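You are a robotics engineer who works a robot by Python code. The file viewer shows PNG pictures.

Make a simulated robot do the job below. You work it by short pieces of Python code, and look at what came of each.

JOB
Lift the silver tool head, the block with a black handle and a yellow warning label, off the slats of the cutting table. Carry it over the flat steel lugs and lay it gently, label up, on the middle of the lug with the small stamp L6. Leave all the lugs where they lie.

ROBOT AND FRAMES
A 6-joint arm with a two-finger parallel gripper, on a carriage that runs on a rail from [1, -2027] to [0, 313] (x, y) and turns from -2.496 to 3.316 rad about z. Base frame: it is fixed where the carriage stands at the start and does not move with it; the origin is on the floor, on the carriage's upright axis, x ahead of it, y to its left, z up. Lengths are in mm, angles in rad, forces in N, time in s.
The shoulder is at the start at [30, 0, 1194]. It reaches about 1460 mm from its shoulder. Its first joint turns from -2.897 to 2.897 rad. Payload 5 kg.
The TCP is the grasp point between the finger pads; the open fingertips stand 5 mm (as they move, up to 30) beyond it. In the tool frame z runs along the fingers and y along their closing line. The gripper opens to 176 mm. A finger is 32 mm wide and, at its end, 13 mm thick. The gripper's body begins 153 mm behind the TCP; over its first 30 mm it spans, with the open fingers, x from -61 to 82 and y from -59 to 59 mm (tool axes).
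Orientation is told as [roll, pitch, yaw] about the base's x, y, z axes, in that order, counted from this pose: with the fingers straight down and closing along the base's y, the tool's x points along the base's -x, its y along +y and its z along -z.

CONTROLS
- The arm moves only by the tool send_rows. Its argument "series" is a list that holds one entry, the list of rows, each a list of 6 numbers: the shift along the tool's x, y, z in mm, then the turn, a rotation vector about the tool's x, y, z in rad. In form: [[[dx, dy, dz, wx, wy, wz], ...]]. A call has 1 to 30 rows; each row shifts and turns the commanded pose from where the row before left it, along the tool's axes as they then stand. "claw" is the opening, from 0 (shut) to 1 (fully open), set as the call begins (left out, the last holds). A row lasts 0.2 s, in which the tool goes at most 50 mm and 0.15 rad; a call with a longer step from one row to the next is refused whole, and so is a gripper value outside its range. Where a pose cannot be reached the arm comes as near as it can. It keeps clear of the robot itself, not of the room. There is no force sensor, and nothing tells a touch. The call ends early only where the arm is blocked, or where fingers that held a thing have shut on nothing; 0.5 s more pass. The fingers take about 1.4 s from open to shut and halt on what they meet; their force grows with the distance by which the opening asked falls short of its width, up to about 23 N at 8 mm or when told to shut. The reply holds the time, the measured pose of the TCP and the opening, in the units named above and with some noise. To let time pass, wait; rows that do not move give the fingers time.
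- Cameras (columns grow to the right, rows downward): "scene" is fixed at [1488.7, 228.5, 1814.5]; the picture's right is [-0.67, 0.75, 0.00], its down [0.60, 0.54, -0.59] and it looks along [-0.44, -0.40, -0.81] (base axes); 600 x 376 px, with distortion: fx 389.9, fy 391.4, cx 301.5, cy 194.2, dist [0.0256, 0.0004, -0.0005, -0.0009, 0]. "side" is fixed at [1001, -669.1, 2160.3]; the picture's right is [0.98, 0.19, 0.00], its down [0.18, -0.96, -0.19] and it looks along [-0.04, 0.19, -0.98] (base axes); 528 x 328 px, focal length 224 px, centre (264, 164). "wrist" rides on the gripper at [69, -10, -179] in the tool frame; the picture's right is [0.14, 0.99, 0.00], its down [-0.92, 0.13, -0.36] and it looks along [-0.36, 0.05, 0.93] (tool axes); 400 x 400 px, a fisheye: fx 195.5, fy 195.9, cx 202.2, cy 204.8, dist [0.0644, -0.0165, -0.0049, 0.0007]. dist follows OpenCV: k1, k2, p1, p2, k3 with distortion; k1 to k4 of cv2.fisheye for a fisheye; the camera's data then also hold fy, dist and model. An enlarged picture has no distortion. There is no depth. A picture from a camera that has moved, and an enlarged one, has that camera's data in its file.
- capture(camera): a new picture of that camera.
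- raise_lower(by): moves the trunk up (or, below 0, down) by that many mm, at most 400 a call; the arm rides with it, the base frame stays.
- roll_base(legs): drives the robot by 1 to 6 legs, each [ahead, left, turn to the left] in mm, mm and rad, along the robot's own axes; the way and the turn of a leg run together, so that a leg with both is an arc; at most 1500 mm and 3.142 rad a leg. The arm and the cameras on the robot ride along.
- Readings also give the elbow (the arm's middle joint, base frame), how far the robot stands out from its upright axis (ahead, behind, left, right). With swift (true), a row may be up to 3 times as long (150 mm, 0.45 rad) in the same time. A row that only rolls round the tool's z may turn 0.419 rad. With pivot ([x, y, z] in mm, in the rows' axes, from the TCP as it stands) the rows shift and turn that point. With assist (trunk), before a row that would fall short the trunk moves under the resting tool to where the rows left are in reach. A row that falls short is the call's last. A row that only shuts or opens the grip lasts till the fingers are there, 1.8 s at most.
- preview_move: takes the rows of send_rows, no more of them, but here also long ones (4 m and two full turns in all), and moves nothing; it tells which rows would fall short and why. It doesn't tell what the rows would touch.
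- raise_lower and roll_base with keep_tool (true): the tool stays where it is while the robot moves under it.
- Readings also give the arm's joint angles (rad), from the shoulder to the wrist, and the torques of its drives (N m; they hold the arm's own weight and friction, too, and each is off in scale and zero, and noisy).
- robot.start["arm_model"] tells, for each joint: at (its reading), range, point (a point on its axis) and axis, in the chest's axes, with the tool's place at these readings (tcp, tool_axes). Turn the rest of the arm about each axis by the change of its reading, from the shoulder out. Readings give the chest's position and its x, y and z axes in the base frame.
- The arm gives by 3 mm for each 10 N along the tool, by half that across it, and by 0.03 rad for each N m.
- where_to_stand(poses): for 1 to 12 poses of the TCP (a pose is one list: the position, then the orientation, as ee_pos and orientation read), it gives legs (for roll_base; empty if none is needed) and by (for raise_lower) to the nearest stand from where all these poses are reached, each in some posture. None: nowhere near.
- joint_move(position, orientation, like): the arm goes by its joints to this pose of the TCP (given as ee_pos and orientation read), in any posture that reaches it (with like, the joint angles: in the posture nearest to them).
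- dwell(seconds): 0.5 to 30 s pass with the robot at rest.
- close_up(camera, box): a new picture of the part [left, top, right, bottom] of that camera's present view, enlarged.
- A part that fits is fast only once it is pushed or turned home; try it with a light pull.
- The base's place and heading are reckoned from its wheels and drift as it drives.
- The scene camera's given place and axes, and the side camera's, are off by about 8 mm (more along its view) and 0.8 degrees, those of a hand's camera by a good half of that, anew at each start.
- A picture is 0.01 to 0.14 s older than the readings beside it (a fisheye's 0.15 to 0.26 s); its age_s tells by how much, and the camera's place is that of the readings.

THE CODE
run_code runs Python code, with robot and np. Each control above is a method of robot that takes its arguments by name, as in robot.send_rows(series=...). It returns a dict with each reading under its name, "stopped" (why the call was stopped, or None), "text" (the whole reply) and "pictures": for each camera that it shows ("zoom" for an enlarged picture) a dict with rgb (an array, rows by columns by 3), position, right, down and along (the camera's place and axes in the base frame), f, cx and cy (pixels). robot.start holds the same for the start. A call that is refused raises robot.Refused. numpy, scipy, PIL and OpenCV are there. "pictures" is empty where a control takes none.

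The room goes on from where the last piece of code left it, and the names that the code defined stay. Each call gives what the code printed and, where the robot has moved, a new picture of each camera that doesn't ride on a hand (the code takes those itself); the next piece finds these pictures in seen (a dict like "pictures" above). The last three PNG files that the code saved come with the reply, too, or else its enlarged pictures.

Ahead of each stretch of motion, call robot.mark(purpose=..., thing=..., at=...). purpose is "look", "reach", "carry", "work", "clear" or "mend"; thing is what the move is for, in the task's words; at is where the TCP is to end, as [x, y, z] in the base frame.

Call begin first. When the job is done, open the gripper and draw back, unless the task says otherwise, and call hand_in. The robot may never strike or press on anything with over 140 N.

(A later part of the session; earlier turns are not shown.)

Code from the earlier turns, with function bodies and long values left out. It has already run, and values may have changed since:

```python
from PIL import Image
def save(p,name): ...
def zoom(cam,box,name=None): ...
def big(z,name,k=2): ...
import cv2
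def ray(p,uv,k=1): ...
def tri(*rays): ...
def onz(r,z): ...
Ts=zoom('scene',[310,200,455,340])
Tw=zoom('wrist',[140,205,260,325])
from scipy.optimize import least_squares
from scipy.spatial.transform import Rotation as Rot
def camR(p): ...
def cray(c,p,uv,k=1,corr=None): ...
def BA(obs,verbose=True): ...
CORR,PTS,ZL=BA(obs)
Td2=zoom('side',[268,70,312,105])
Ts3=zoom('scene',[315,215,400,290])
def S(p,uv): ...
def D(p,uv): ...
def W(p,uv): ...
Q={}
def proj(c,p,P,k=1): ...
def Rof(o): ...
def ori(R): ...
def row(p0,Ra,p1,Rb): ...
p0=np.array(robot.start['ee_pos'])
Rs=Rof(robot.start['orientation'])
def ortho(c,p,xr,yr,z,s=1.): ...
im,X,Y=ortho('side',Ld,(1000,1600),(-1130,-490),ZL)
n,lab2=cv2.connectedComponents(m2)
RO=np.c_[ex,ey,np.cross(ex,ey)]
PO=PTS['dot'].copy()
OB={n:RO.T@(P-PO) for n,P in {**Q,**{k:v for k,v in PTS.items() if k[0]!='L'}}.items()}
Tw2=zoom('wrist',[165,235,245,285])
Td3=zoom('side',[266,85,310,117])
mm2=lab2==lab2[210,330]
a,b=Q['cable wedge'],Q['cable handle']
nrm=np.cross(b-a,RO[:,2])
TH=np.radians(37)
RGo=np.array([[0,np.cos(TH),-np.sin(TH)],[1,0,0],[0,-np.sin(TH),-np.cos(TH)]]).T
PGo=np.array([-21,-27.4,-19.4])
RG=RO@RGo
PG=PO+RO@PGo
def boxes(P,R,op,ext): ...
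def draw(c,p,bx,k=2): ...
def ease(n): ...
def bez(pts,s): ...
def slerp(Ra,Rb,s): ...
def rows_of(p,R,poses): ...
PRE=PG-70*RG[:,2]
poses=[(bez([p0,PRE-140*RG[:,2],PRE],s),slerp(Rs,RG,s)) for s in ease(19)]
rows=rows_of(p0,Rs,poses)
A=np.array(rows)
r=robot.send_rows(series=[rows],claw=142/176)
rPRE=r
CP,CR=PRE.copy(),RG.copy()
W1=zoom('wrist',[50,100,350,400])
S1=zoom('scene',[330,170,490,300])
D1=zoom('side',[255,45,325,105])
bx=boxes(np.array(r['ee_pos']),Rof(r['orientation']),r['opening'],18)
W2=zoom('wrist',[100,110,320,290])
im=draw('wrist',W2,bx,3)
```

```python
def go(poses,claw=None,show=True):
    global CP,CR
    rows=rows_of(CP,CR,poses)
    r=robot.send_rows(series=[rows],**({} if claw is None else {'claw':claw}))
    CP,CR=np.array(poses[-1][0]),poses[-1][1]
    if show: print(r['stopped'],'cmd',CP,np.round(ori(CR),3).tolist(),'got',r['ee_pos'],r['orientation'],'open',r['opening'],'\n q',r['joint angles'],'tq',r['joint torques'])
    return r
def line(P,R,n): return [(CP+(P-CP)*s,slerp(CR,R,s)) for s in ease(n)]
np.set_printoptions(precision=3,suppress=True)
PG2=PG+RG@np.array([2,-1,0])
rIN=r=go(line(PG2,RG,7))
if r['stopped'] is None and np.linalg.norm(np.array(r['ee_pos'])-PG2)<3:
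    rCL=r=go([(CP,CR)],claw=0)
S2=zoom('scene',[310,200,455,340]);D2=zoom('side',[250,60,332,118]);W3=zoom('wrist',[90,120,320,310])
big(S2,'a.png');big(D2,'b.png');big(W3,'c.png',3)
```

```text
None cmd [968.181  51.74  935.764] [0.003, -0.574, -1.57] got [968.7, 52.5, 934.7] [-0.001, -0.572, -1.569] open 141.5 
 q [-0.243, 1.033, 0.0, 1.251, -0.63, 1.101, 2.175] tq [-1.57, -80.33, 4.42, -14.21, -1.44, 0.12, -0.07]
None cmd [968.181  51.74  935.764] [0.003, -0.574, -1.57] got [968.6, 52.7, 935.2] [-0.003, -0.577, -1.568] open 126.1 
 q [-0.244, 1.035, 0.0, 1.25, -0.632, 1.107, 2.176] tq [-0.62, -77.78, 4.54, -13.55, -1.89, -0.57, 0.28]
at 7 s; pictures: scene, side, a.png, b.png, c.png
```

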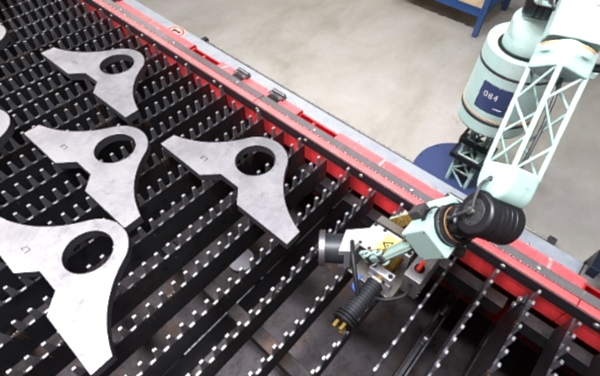

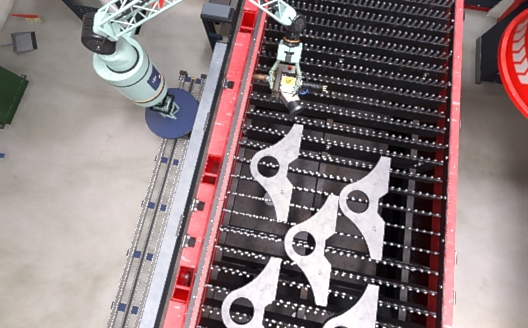

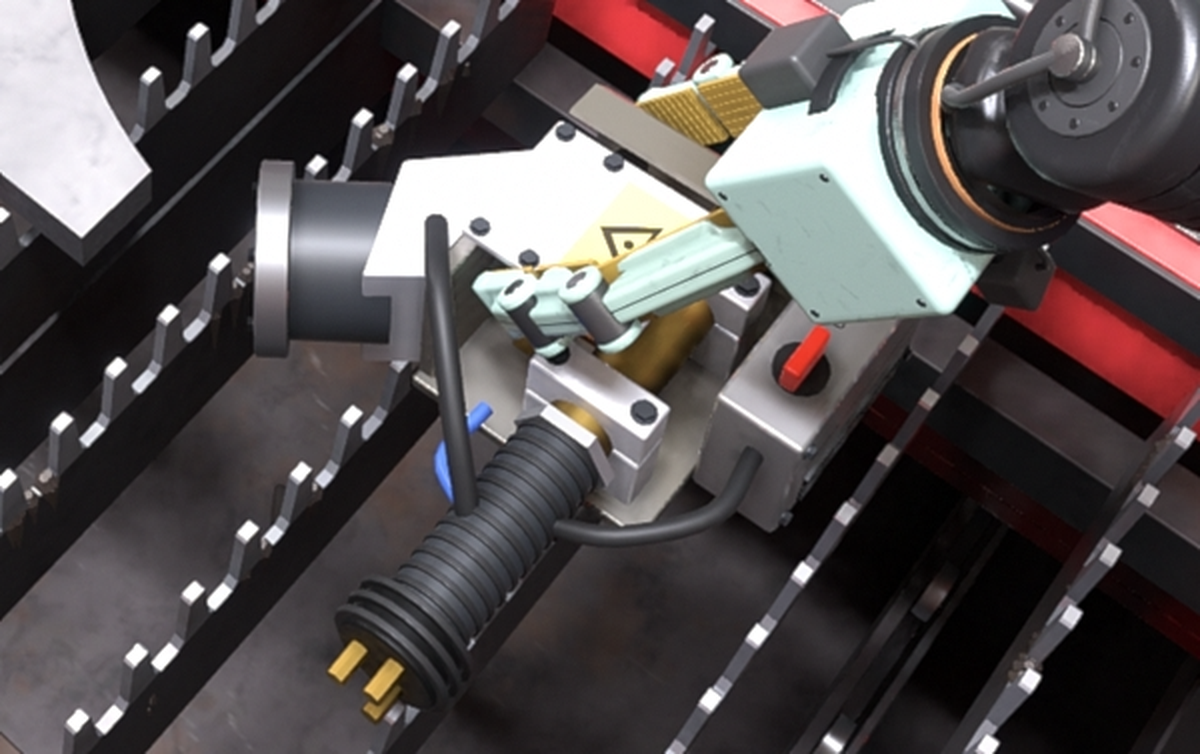

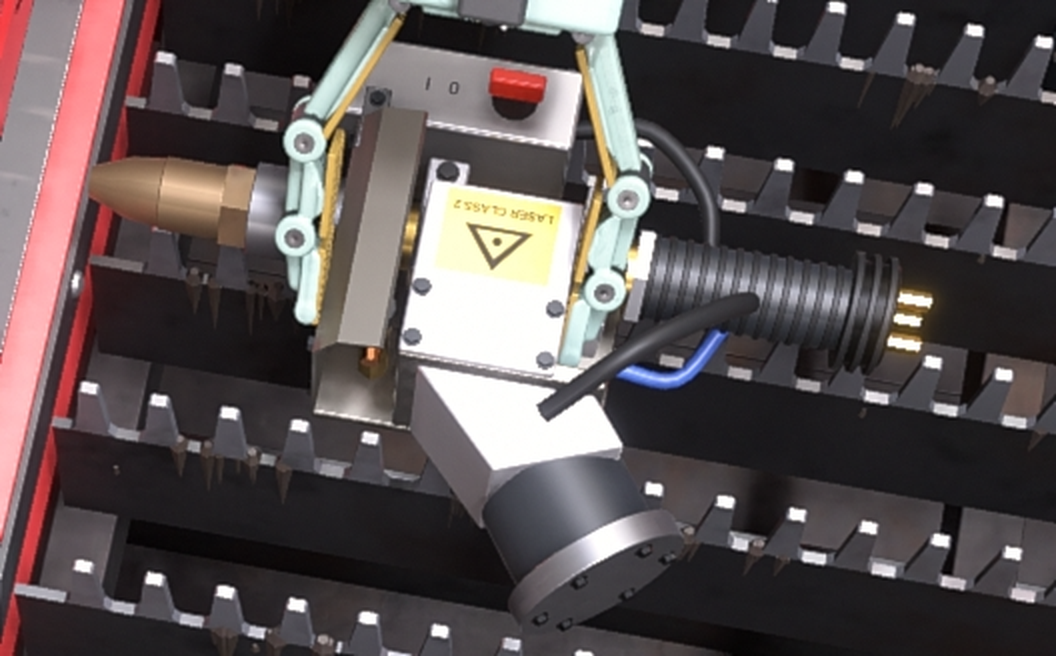

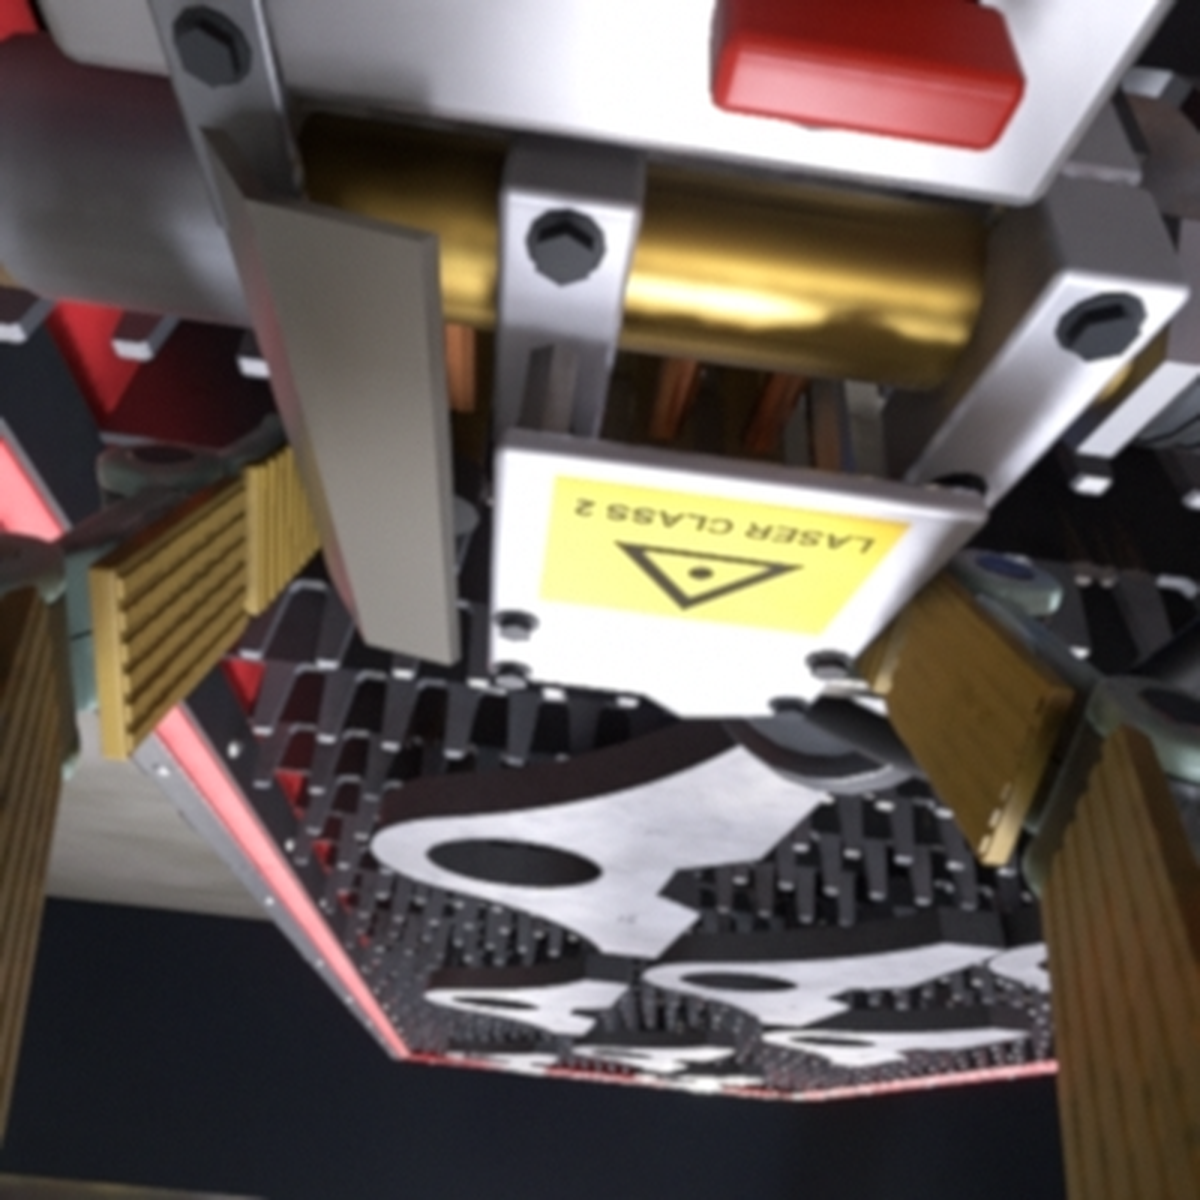

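```python
RO_place=Rot.from_euler('z',np.pi/2).as_matrix()
COMo=np.array([8,-5,-53.])
Pg_meas=np.array(rCL['ee_pos']);Rg_meas=Rof(rCL['orientation'])
PGo2=RO.T@(Pg_meas-PO)
dot_place=np.array([1297,-811,0.])-RO_place@COMo;dot_place[2]=ZL+106.3
PP=dot_place+RO_place@PGo2;RP=RO_place@RGo;print(PP,ori(RP))
robot.mark(purpose='carry',thing='silver tool head',at=[float(v) for v in PP])
rL=r=go(line(CP+np.array([0,0,40]),CR,6))
S3=zoom('scene',[310,200,455,340]);D3=zoom('side',[250,55,332,113]);W4=zoom('wrist',[90,120,320,310])
big(S3,'a.png');big(D3,'b.png');big(W4,'c.png',3)
```

```text
[1316.887 -840.581  968.067] [ 0.    -0.646 -0.   ]
stopped in row 6: the held thing left the tool; the commanded pose is now the measured one cmd [968.181  51.74  975.764] [0.003, -0.574, -1.57] got [971.8, 50.9, 981.4] [-0.005, -0.574, -1.563] open 86.1 
 q [-0.243, 0.995, 0.0, 1.227, -0.616, 1.154, 2.131] tq [-0.7, -70.43, 3.34, -10.9, 0.19, 0.81, 0.27]
at 9 s; pictures: scene, side, a.png, b.png, c.png
```

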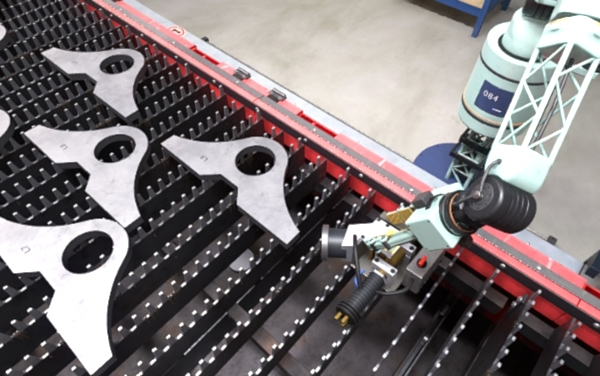

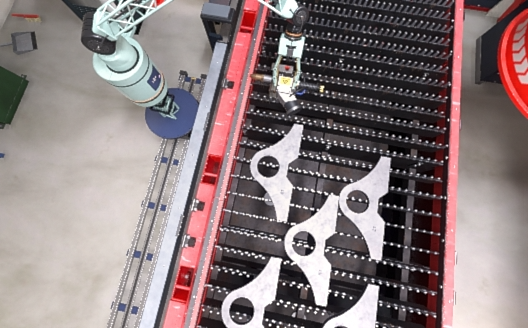

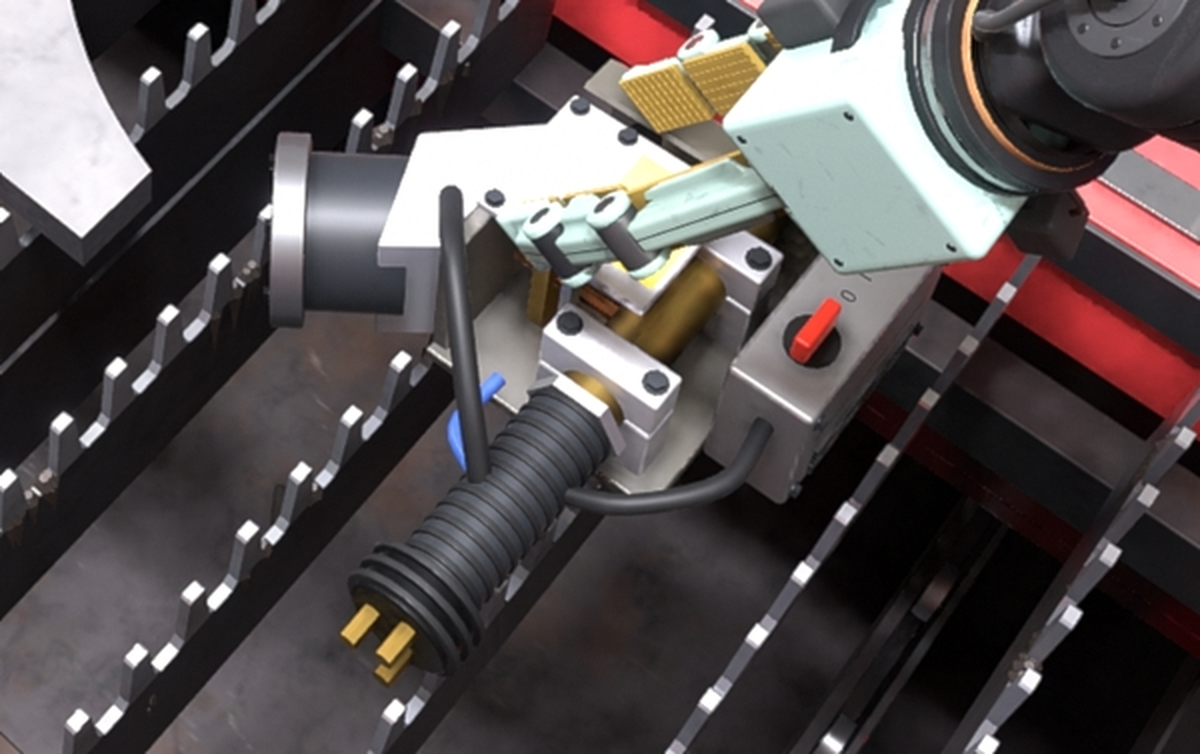

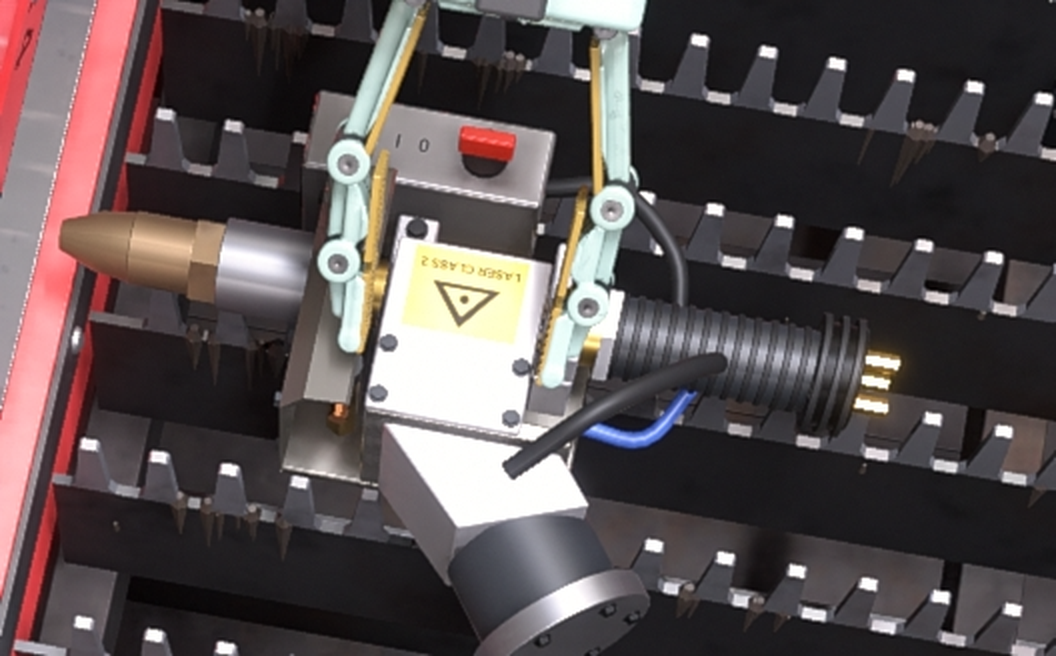

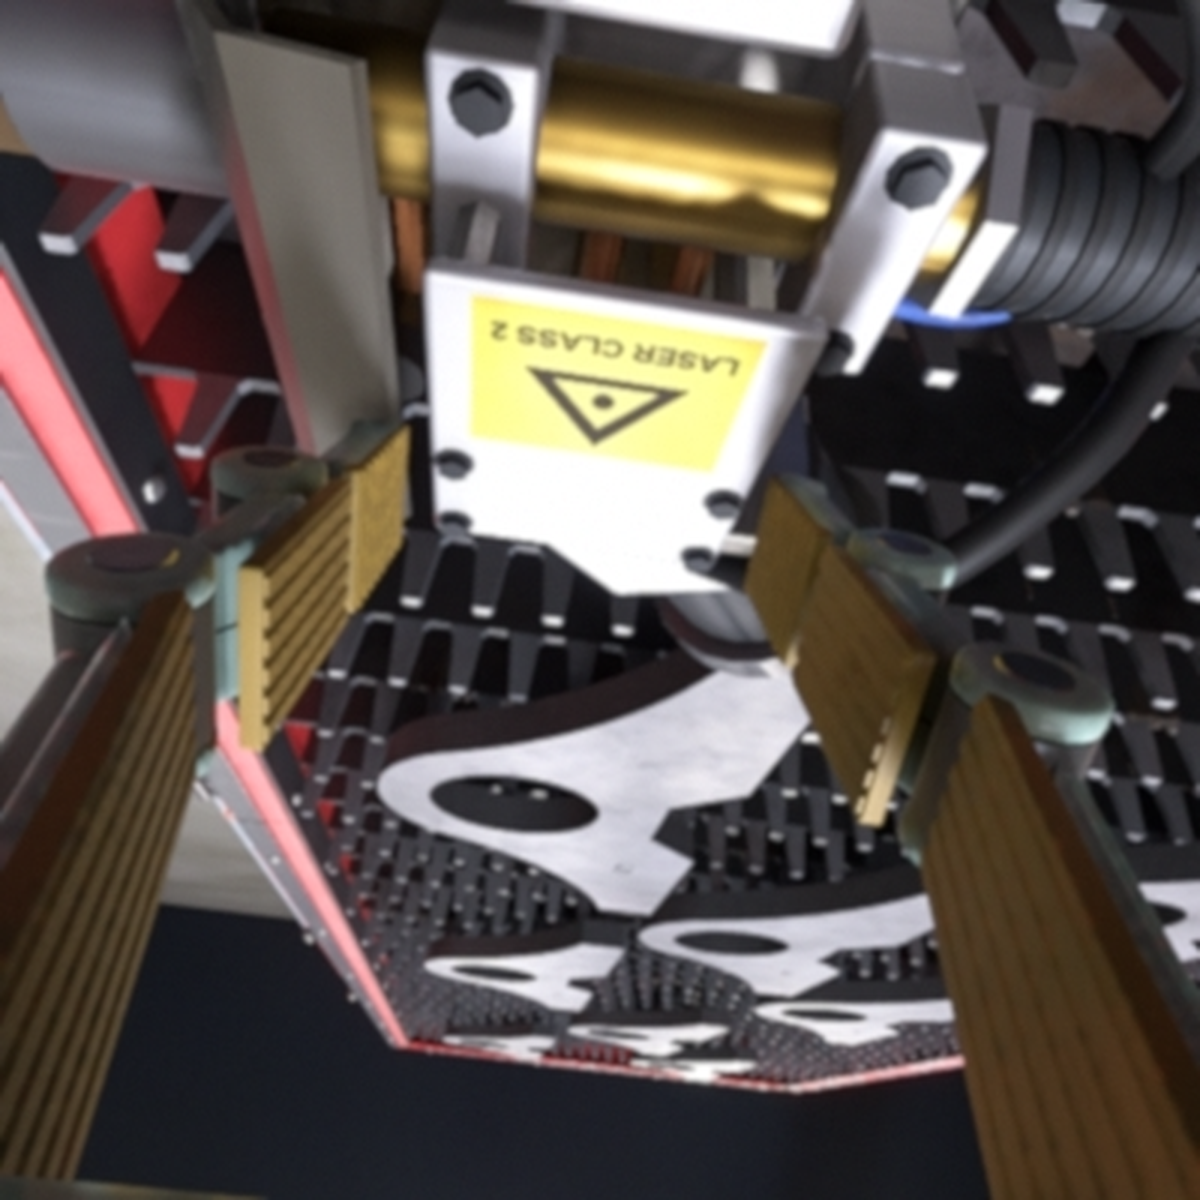

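```python
r=robot.capture(camera='wrist');print(r['text']);print(rL['text'])
S4=zoom('scene',[310,195,455,335]);D4=zoom('side',[248,58,330,118]);W5=zoom('wrist',[90,100,320,300])
big(S4,'a.png');big(D4,'b.png');big(W5,'c.png',3)
print(W5['position'],W4['position'])
```

```text
taken
time_s: 9.3
ee_pos: [971.8, 50.9, 981.4]
orientation: [-0.005, -0.574, -1.563]
opening: 86.1
joint angles: [-0.243, 0.995, 0.0, 1.227, -0.616, 1.154, 2.131]
joint torques: [-0.7, -70.43, 3.34, -10.9, 0.19, 0.81, 0.27]
elbow: [585.5, 138.1, 1509.3]
joints allow a turn about the tool's z of: [0.873, -5.061]
trunk travel left (down, up): [-162.0, 188.0]
robot x, y, heading: [1.8, 3.6, -0.0]
stands out: [1045.0, 247.0, 543.0, 2257.0]
chest position: [-0.2, -0.3, 1193.9]
chest axes: [[1.0, 0.0001, 0.0003], [-0.0001, 1.0, 0.0], [-0.0003, 0.0, 1.0]]
stopped in row 6: the held thing left the tool; the commanded pose is now the measured one
[ 962.1  206.7 1093.5] [ 962.1  206.7 1093.5]
at 9 s; pictures: a.png, b.png, c.png
```

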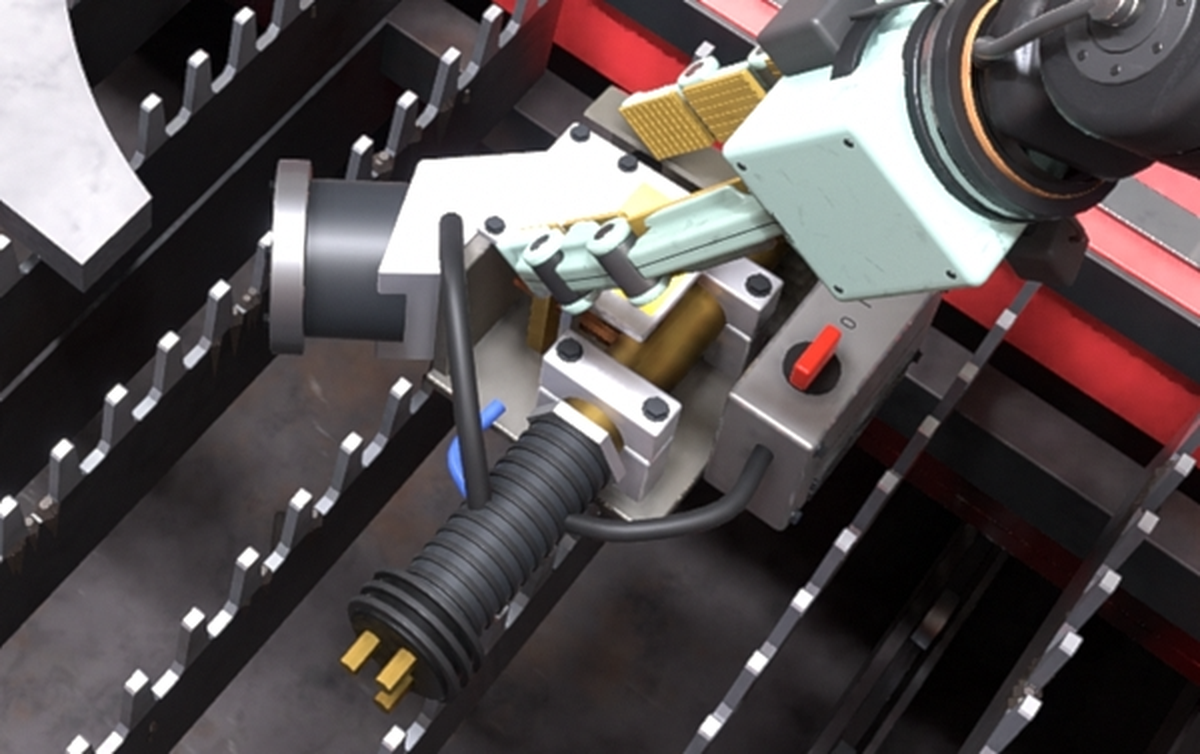

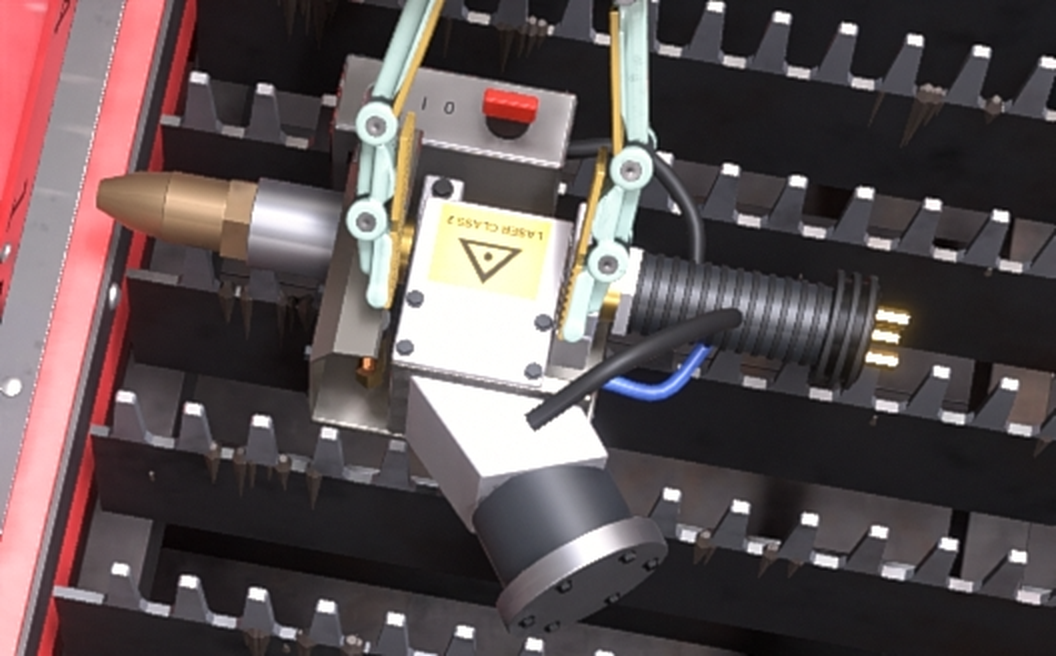

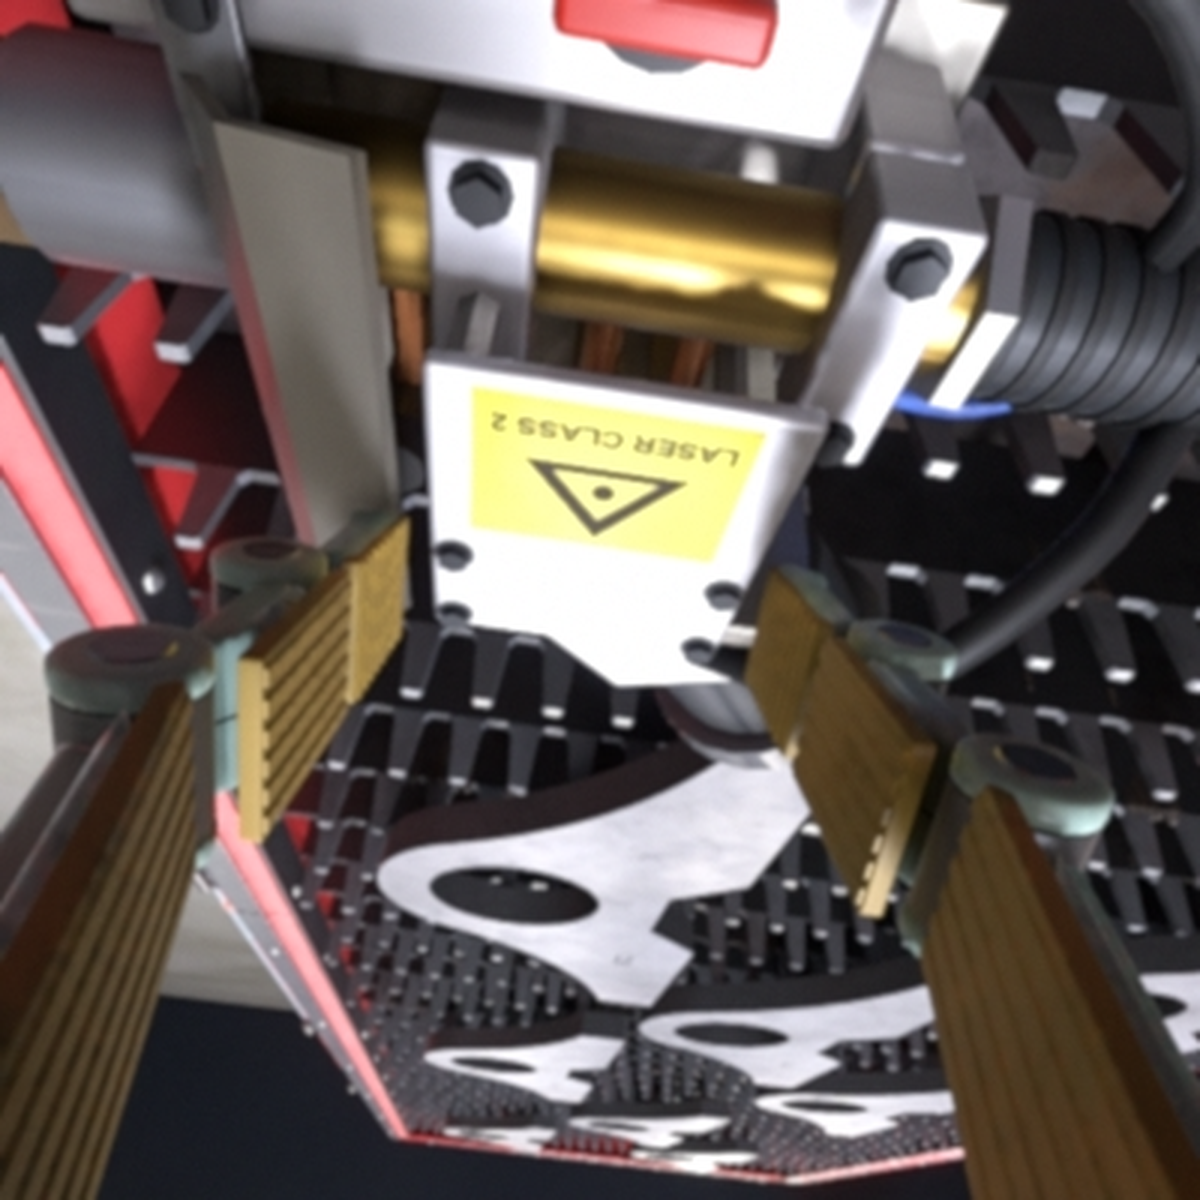

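```python
Wa=zoom('wrist',[160,175,205,220]);Wb=zoom('wrist',[215,180,260,225])
Image.fromarray(np.hstack([Wa['rgb'],Wb['rgb']])).resize((1600,800),Image.LANCZOS).save('a.png')
Da=zoom('side',[274,66,302,88]);big(Da,'b.png')
Sa=zoom('scene',[355,208,410,256]);big(Sa,'c.png')
def fitpose(ob,P0,R0_):
    rays=[(cray(c,p,uv,k),OB[n]) for c,p,k,n,uv in ob]
    def res(x):
        R=Rot.from_rotvec(x[3:]).as_matrix()@R0_
        return np.concatenate([np.cross(P0+x[:3]+R@b-o,d) for (o,d),b in rays])
    s=least_squares(res,np.zeros(6),x_scale=[1,1,1,.01,.01,.01])
    R=Rot.from_rotvec(s.x[3:]).as_matrix()@R0_
    print('pose',P0+s.x[:3],np.degrees(Rot.from_matrix(R).as_euler('xyz')),'res',np.linalg.norm(s.fun.reshape(-1,3),axis=1).round(1))
    return P0+s.x[:3],R
ob=[('scene',S4,2,n,uv) for n,uv in {'A':(580,132),'B':(627,162),'C':(494,224),'cb+':(656,408),'cb-':(569,348),'cf+':(758,284),'0':(848,322)}.items()]
ob+=[('side',D4,2,n,uv) for n,uv in {'A':(405,347),'B':(415,298),'C':(533,371),'D':(543,322),'dot':(487,257),'cf+':(442,187),'0':(449,107)}.items()]
ob+=[('wrist',W5,3,n,uv) for n,uv in {'B':(454,553),'D':(723,594),'dot':(603,492),'cf+':(481,196),'cb+':(920,272)}.items()]
PO2,RO2=fitpose(ob,PO,RO)
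Pm=np.array(rL['ee_pos']);Rm=Rof(rL['orientation'])
for s in(-1,1): print(RO2.T@(Pm+Rm@np.array([15,s*43,27])-PO2))
```

```text
pose [972.752  72.274 957.084] [ 3.986  0.551 -0.542] res [0.2 0.6 0.4 0.2 0.2 0.6 0.3 1.2 1.3 0.9 0.9 0.5 0.7 0.8 1.2 1.9 1.7 1.4
 1.6]
[-43.781 -24.484  -5.053]
[ 42.209 -23.204  -4.674]
at 9 s; pictures: a.png, b.png, c.png
```

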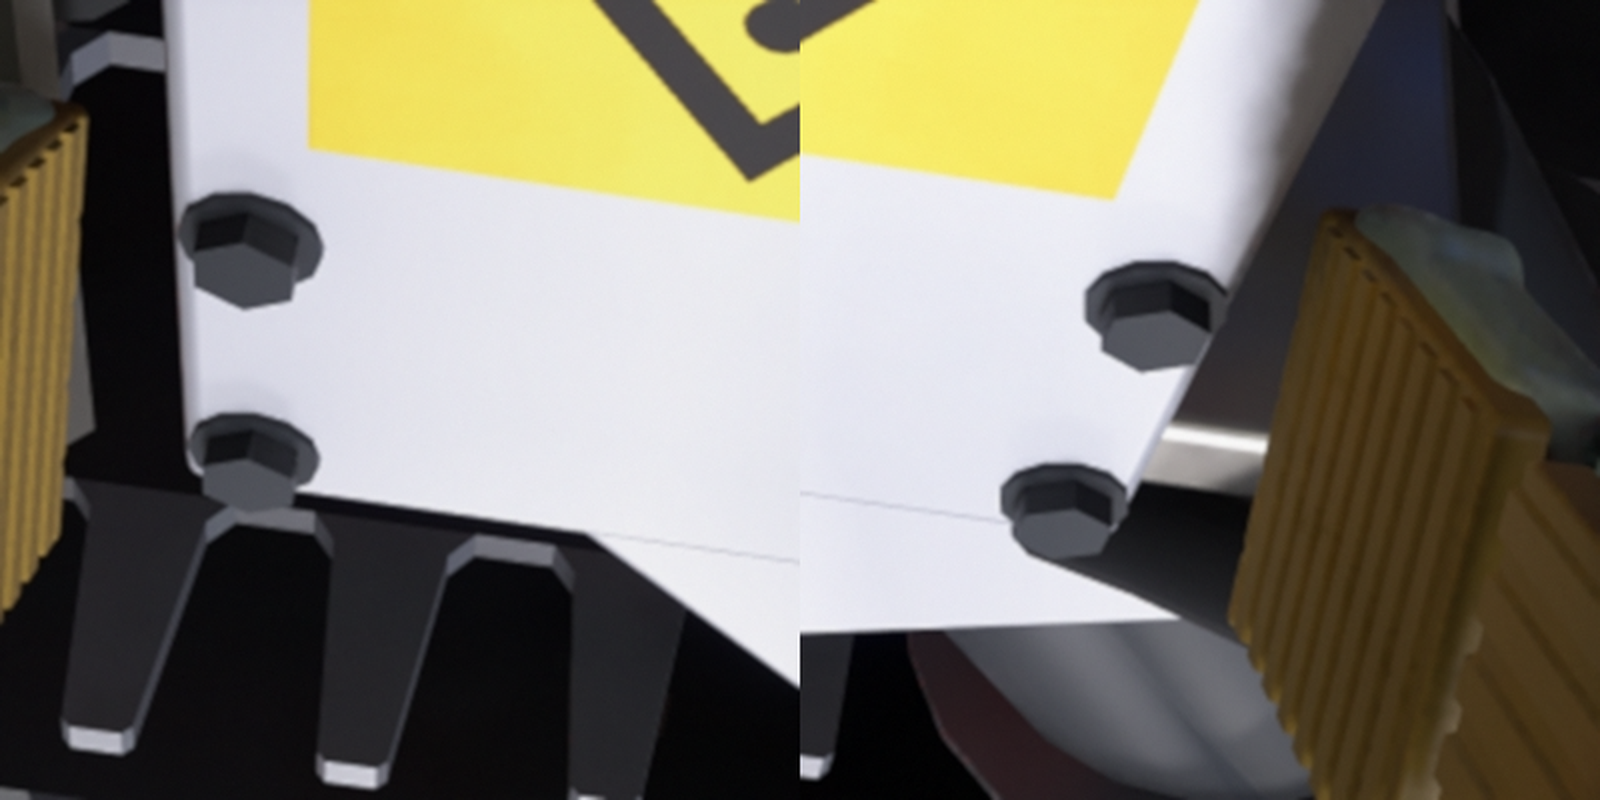

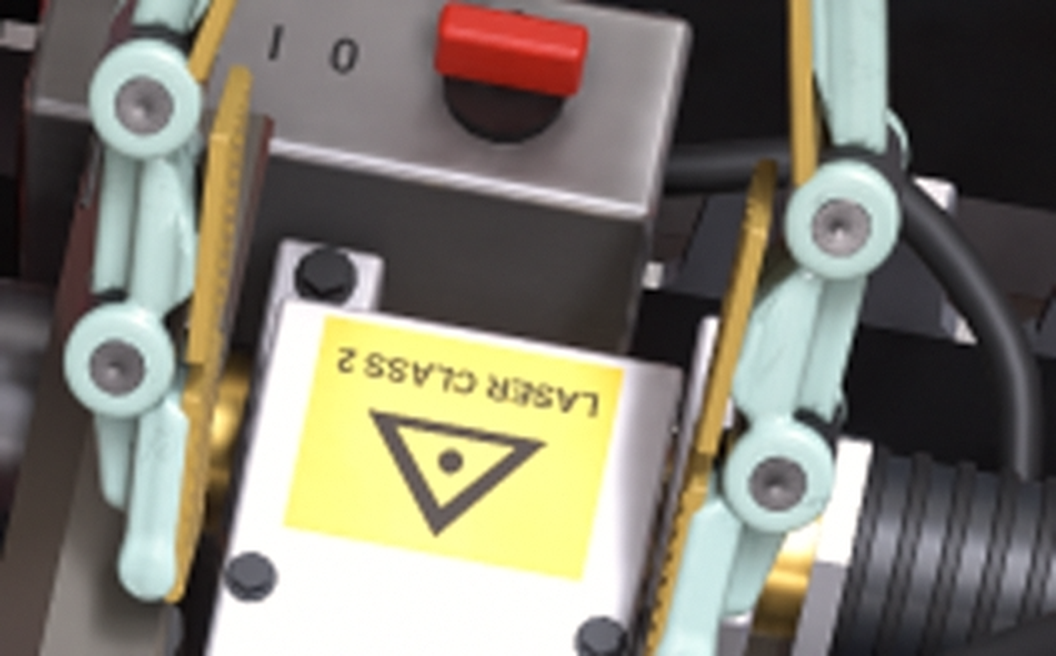

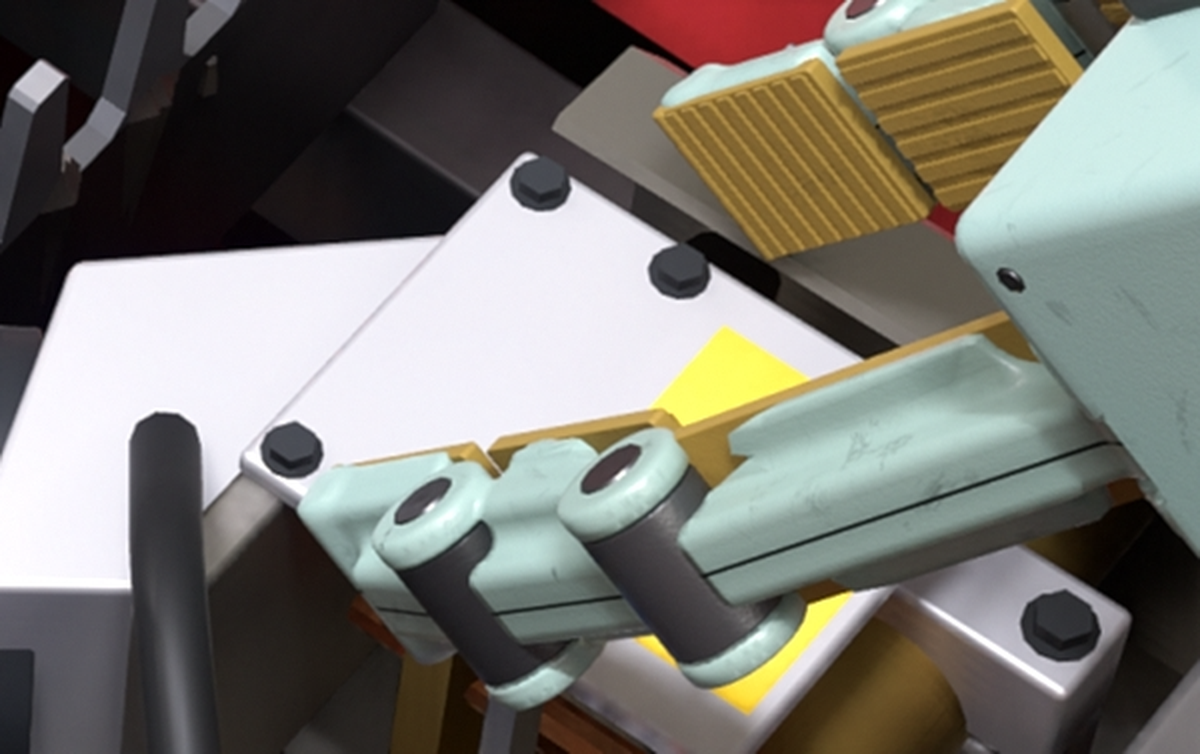

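```python
ob=[('scene',Sa,2,n,uv) for n,uv in {'A':(541,181),'B':(680,269),'C':(292,447),'cb+':(None),'cf+':(1062,623)}.items() if uv]
ob+=[('side',Da,2,n,uv) for n,uv in {'B':(251,574),'dot':(450,461),'cf+':(325,270),'0':(344,56)}.items()]
ob+=[('wrist',Wa,2,'B',(245,275)),('wrist',Wa,2,'A',(250,485)),('wrist',Wb,2,'D',(357,340)),('wrist',Wb,2,'C',(262,535)),('wrist',W5,3,'dot',(603,492))]
PO2,RO2=fitpose(ob,PO,RO)
for n,r in {'front low':(S(Sa,(768,260)),W(Wa,(85,115))),'front up':(S(Sa,(655,112)),W(Wa,(58,555)),D(Da,(178,598))),'back up':(W(Wb,(430,625)),D(D4,(561,338)))}.items():
    P,e=tri(*r);print(n,RO2.T@(P-PO2),Rm.T@(P-Pm),np.array(e))
def ontoolx(r,P,R,x):
    o,d=r;o=R.T@(o-P);d=R.T@d;return o+d*(x-o[0])/d[0]
def ontoolz(r,P,R,z):
    o,d=r;o=R.T@(o-P);d=R.T@d;return o+d*(z-o[2])/d[2]
for p,uv in((Wa,(85,115)),(Wa,(58,555)),(Wb,(522,218)),(Wb,(430,625))):
    t=ontoolz(W(p,uv),Pm,Rm,25);print(t,RO2.T@(Pm+Rm@t-PO2))
print('first grasp')
for n,r in {'front up':(S(S2,(637,101)),D(D2,(316,322))),'front knuckle':(S(S2,(712,63)),D(D2,(295,238))),'back knuckle':(S(S2,(516,287)),D(D2,(604,293))),'back kn2':(S(S2,(578,279)),D(D2,(627,199)))}.items():
    P,e=tri(*r);print(n,RO.T@(P-PO),Rg_meas.T@(P-Pg_meas),np.array(e))
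am=robot.start['arm_model']
def fk(q):
    R=np.eye(3);t=np.zeros(3);ax=[];pt=[]
    for i in range(7):
        a=np.array(am['axis'][i]);p=np.array(am['point'][i]);ax.append(R@a);pt.append(R@p+t)
        Ri=Rot.from_rotvec(a*(q[i]-am['at'][i])).as_matrix();t=t+R@(p-Ri@p);R=R@Ri
    return R@np.array(am['tcp'])+t,np.array(ax),np.array(pt)
def jac(q):
    P,ax,pt=fk(q);return np.c_[np.cross(ax,(P-pt)/1000),ax]
J=jac(rL['joint angles']);print(J)
dt=np.array(rL['joint torques'])-(np.array(rPRE['joint torques'])+rIN['joint torques'])/2
print(dt,np.linalg.lstsq(J[:,:3],-dt,rcond=None)[0])
```

```text
pose [972.919  72.153 958.365] [ 3.452 -0.23  -1.014] res [1.4 1.3 1.4 0.6 1.8 1.3 0.6 0.3 1.4 1.3 1.5 1.6 2.2]
front low [-46.276 -21.565  -2.95 ] [ 15.82  -45.39   22.702] [0.39 0.39]
front up [-45.106 -47.011  16.772] [-16.383 -44.975  21.898] [0.444 0.553 0.872]
back up [ 46.161 -46.143  14.848] [-16.696  46.303  23.434] [1.855 1.855]
[ 14.948 -46.117  25.   ] [-46.97  -23.645  -4.278]
[-17.895 -46.075  25.   ] [-46.153 -50.091  15.18 ]
[14.32  44.764 25.   ] [ 43.9   -22.13   -4.774]
[-17.356  44.819  25.   ] [ 44.702 -47.636  13.992]
first grasp
front up [-86.037 -49.214 -22.585] [-18.455 -64.417  16.067] [0.409 0.409]
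front knuckle [-102.847  -23.137   13.593] [-19.487 -81.437 -28.438] [1.098 1.098]
back knuckle [ 58.631 -23.552  11.304] [-18.738  80.051 -27.114] [0.721 0.721]
back kn2 [59.919  6.325 51.911] [-19.45   81.104 -77.529] [0.634 0.634]
[[ 0.052 -0.943  0.     0.     0.    -1.   ]
 [-0.206 -0.051 -0.927 -0.241  0.971  0.   ]
 [-0.     0.     0.     0.     0.     0.   ]
 [-0.513 -0.127 -0.358 -0.241  0.971  0.   ]
 [-0.163  0.216 -0.14   0.772  0.191 -0.606]
 [-0.281 -0.15   0.097 -0.536  0.708 -0.46 ]
 [ 0.    -0.     0.     0.001 -0.544 -0.839]]
[ 0.58   9.26  -1.09   3.735  1.745  0.655  0.42 ] [2.049 0.724 9.152]
at 9 s; pictures: none, as the robot has not moved
```

```python
ob=[('scene',S4,2,n,uv) for n,uv in {'A':(580,132),'B':(627,162),'C':(494,224),'cb+':(656,408),'cb-':(569,348),'cf+':(758,284),'0':(848,322),'wedge f':(419,159),'wedge b':(379,273)}.items()]
ob+=[('side',D4,2,n,uv) for n,uv in {'A':(405,347),'B':(415,298),'C':(533,371),'D':(543,322),'dot':(487,257),'cf+':(442,187),'0':(449,107),'nozzle':(97,192),'pin+':(908,318)}.items()]
PO2,RO2=fitpose(ob,PO,RO)
TH=np.radians(35)
RGo=np.array([[0,np.cos(TH),-np.sin(TH)],[1,0,0],[0,-np.sin(TH),-np.cos(TH)]]).T
PGo=np.array([-20.5,-31.0,-30.0])
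RG=RO2@RGo;PG=PO2+RO2@PGo;print(PG,np.degrees(ori(RG)))
for x in(-17,15): print('tip corner',PGo+RGo@np.array([x,0,18]))
print('clamp corner in tool',RGo.T@(np.array([55,-7,-29])-PGo),'switch',RGo.T@(np.array([-5,92,2])-PGo))
bx=boxes(PG,RG,142,16)
Image.fromarray(draw('scene',S4,bx)).save('a.png');Image.fromarray(draw('side',D4,bx)).save('b.png')
CP,CR=Pm.copy(),Rm.copy()
A1=PO2+RO2@np.array([-20.5,-6,27])
poses=[(bez([CP,CP+[0,2,4],A1],s),slerp(CR,RG,s)) for s in (0.1,0.35,0.7,1)]
poses+=[(bez([A1,PG-45*RG[:,2],PG],s),RG) for s in ease(7)]
for P,R in poses: print(RO2.T@(P-PO2))
print(robot.preview_move(series=[rows_of(CP,CR,poses)])['text'])
```

```text
pose [973.506  72.256 957.996] [ 4.047 -0.029 -0.522] res [0.3 0.2 0.1 0.4 0.1 0.1 0.1 0.7 0.7 0.3 0.5 0.4 0.2 0.6 0.7 0.1 0.1 0.8]
[952.761  43.639 925.873] [  0.034 -30.953 -90.54 ]
tip corner [-20.5   -55.25  -34.994]
tip corner [-20.5   -29.037 -53.348]
clamp corner in tool [ 19.086  75.5   -14.585] switch [ 82.401  15.5   -96.763]
[ -1.693 -19.12   25.569]
[ -3.835 -16.956  26.869]
[-10.817 -12.013  27.522]
[-20.5  -6.   27. ]
[-20.5    -5.985  24.965]
[-20.5    -6.638  18.825]
[-20.5    -9.393   8.816]
[-20.5   -14.956  -3.868]
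[-20.5   -22.225 -16.714]
[-20.5   -28.509 -26.391]
[-20.5 -31.  -30. ]
every row is in reach
at 9 s; pictures: scene, side, a.png, b.png
```

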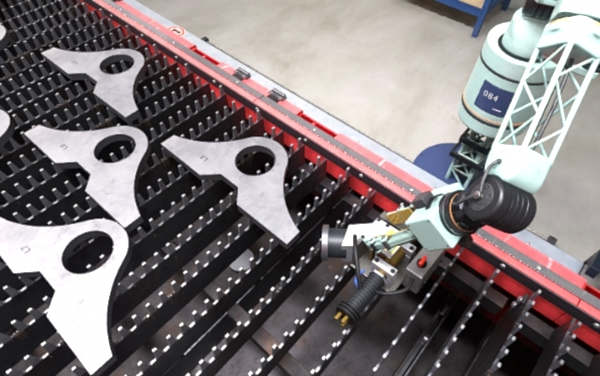

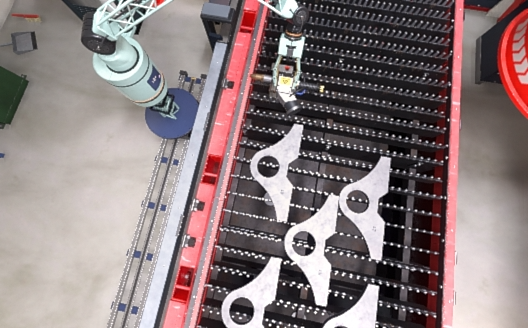

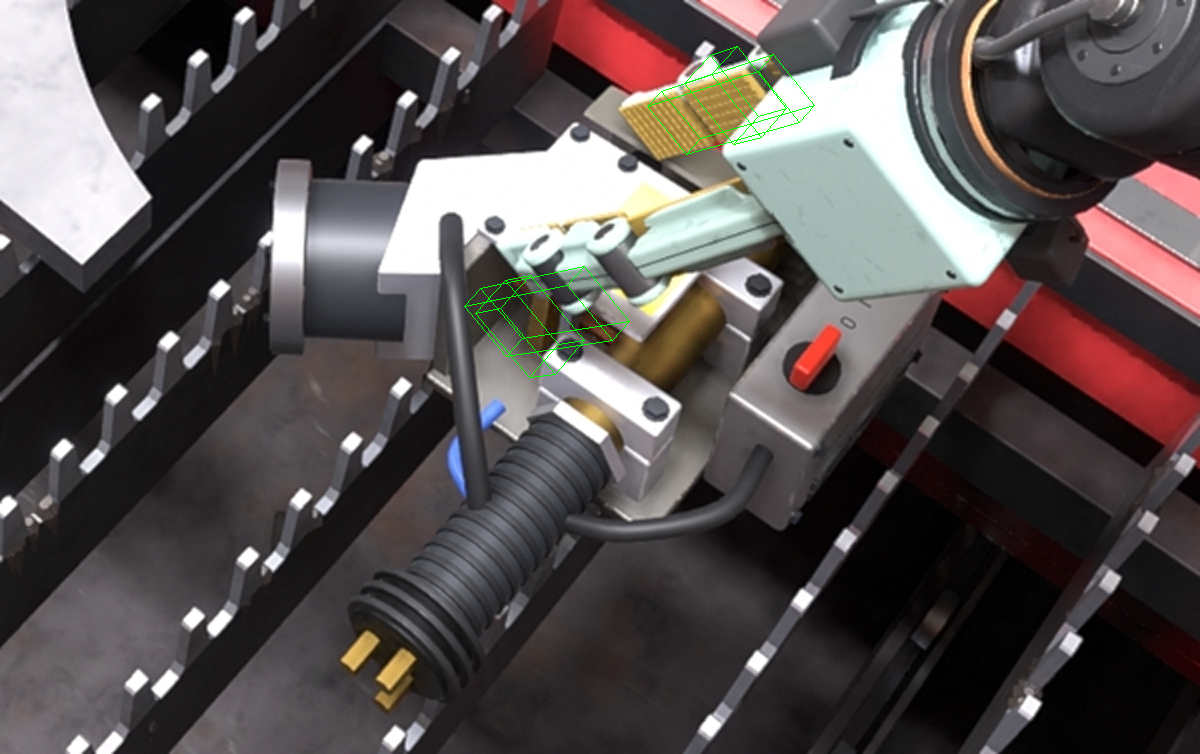

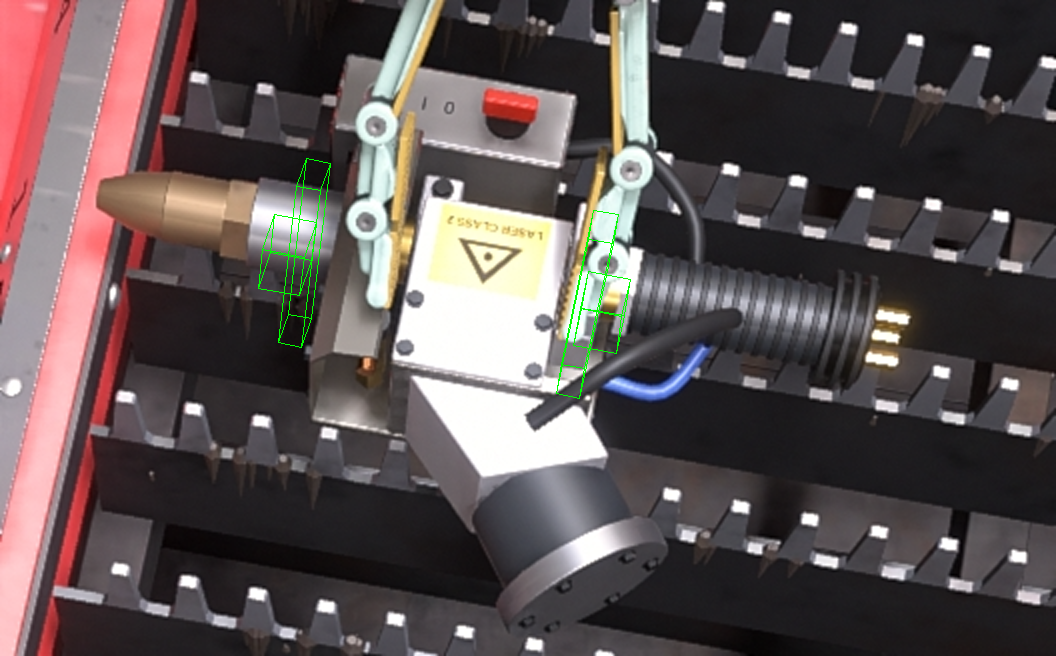

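```python
robot.mark(purpose='mend',thing='silver tool head',at=[float(v) for v in PG])
A1=PO2+RO2@np.array([-20.5,-6,28])
poses=[(bez([CP,CP+[0,2,7],A1],s),slerp(CR,RG,s)) for s in (0.1,0.35,0.7,1)]
r=rA=go(poses,claw=143/176)
off=np.array(r['ee_pos'])-CP;print('offset',off)
if r['stopped'] is None and r['opening']>139:
    if np.linalg.norm(off)>2: CP=CP+off-np.array([.5,.3,-.5])
    r=rIN2=go([(bez([CP,PG-45*RG[:,2],PG],s),RG) for s in ease(7)])
    print(RO2.T@(np.array(r['ee_pos'])-PO2))
S5=zoom('scene',[335,208,410,272]);D5=zoom('side',[268,70,306,98]);W6=zoom('wrist',[90,120,320,310])
big(S5,'a.png');big(D5,'b.png');big(W6,'c.png',3)
```

```text
None cmd [952.921  64.483 985.492] [0.001, -0.54, -1.58] got [951.8, 65.7, 982.4] [0.009, -0.542, -1.586] open 142.6 
 q [-0.253, 0.96, 0.0, 1.295, -0.593, 1.114, 2.164] tq [-0.39, -77.29, 4.35, -14.43, -1.4, -0.02, -0.26]
offset [-1.121  1.217 -3.092]
None cmd [952.761  43.639 925.873] [0.001, -0.54, -1.58] got [953.6, 42.6, 924.5] [0.004, -0.543, -1.585] open 142.6 
 q [-0.229, 1.014, 0.0, 1.309, -0.618, 1.049, 2.189] tq [-0.63, -78.7, 3.59, -15.39, -1.47, 0.21, -0.32]
[-19.652 -32.125 -31.297]
at 12 s; pictures: scene, side, a.png, b.png, c.png
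```

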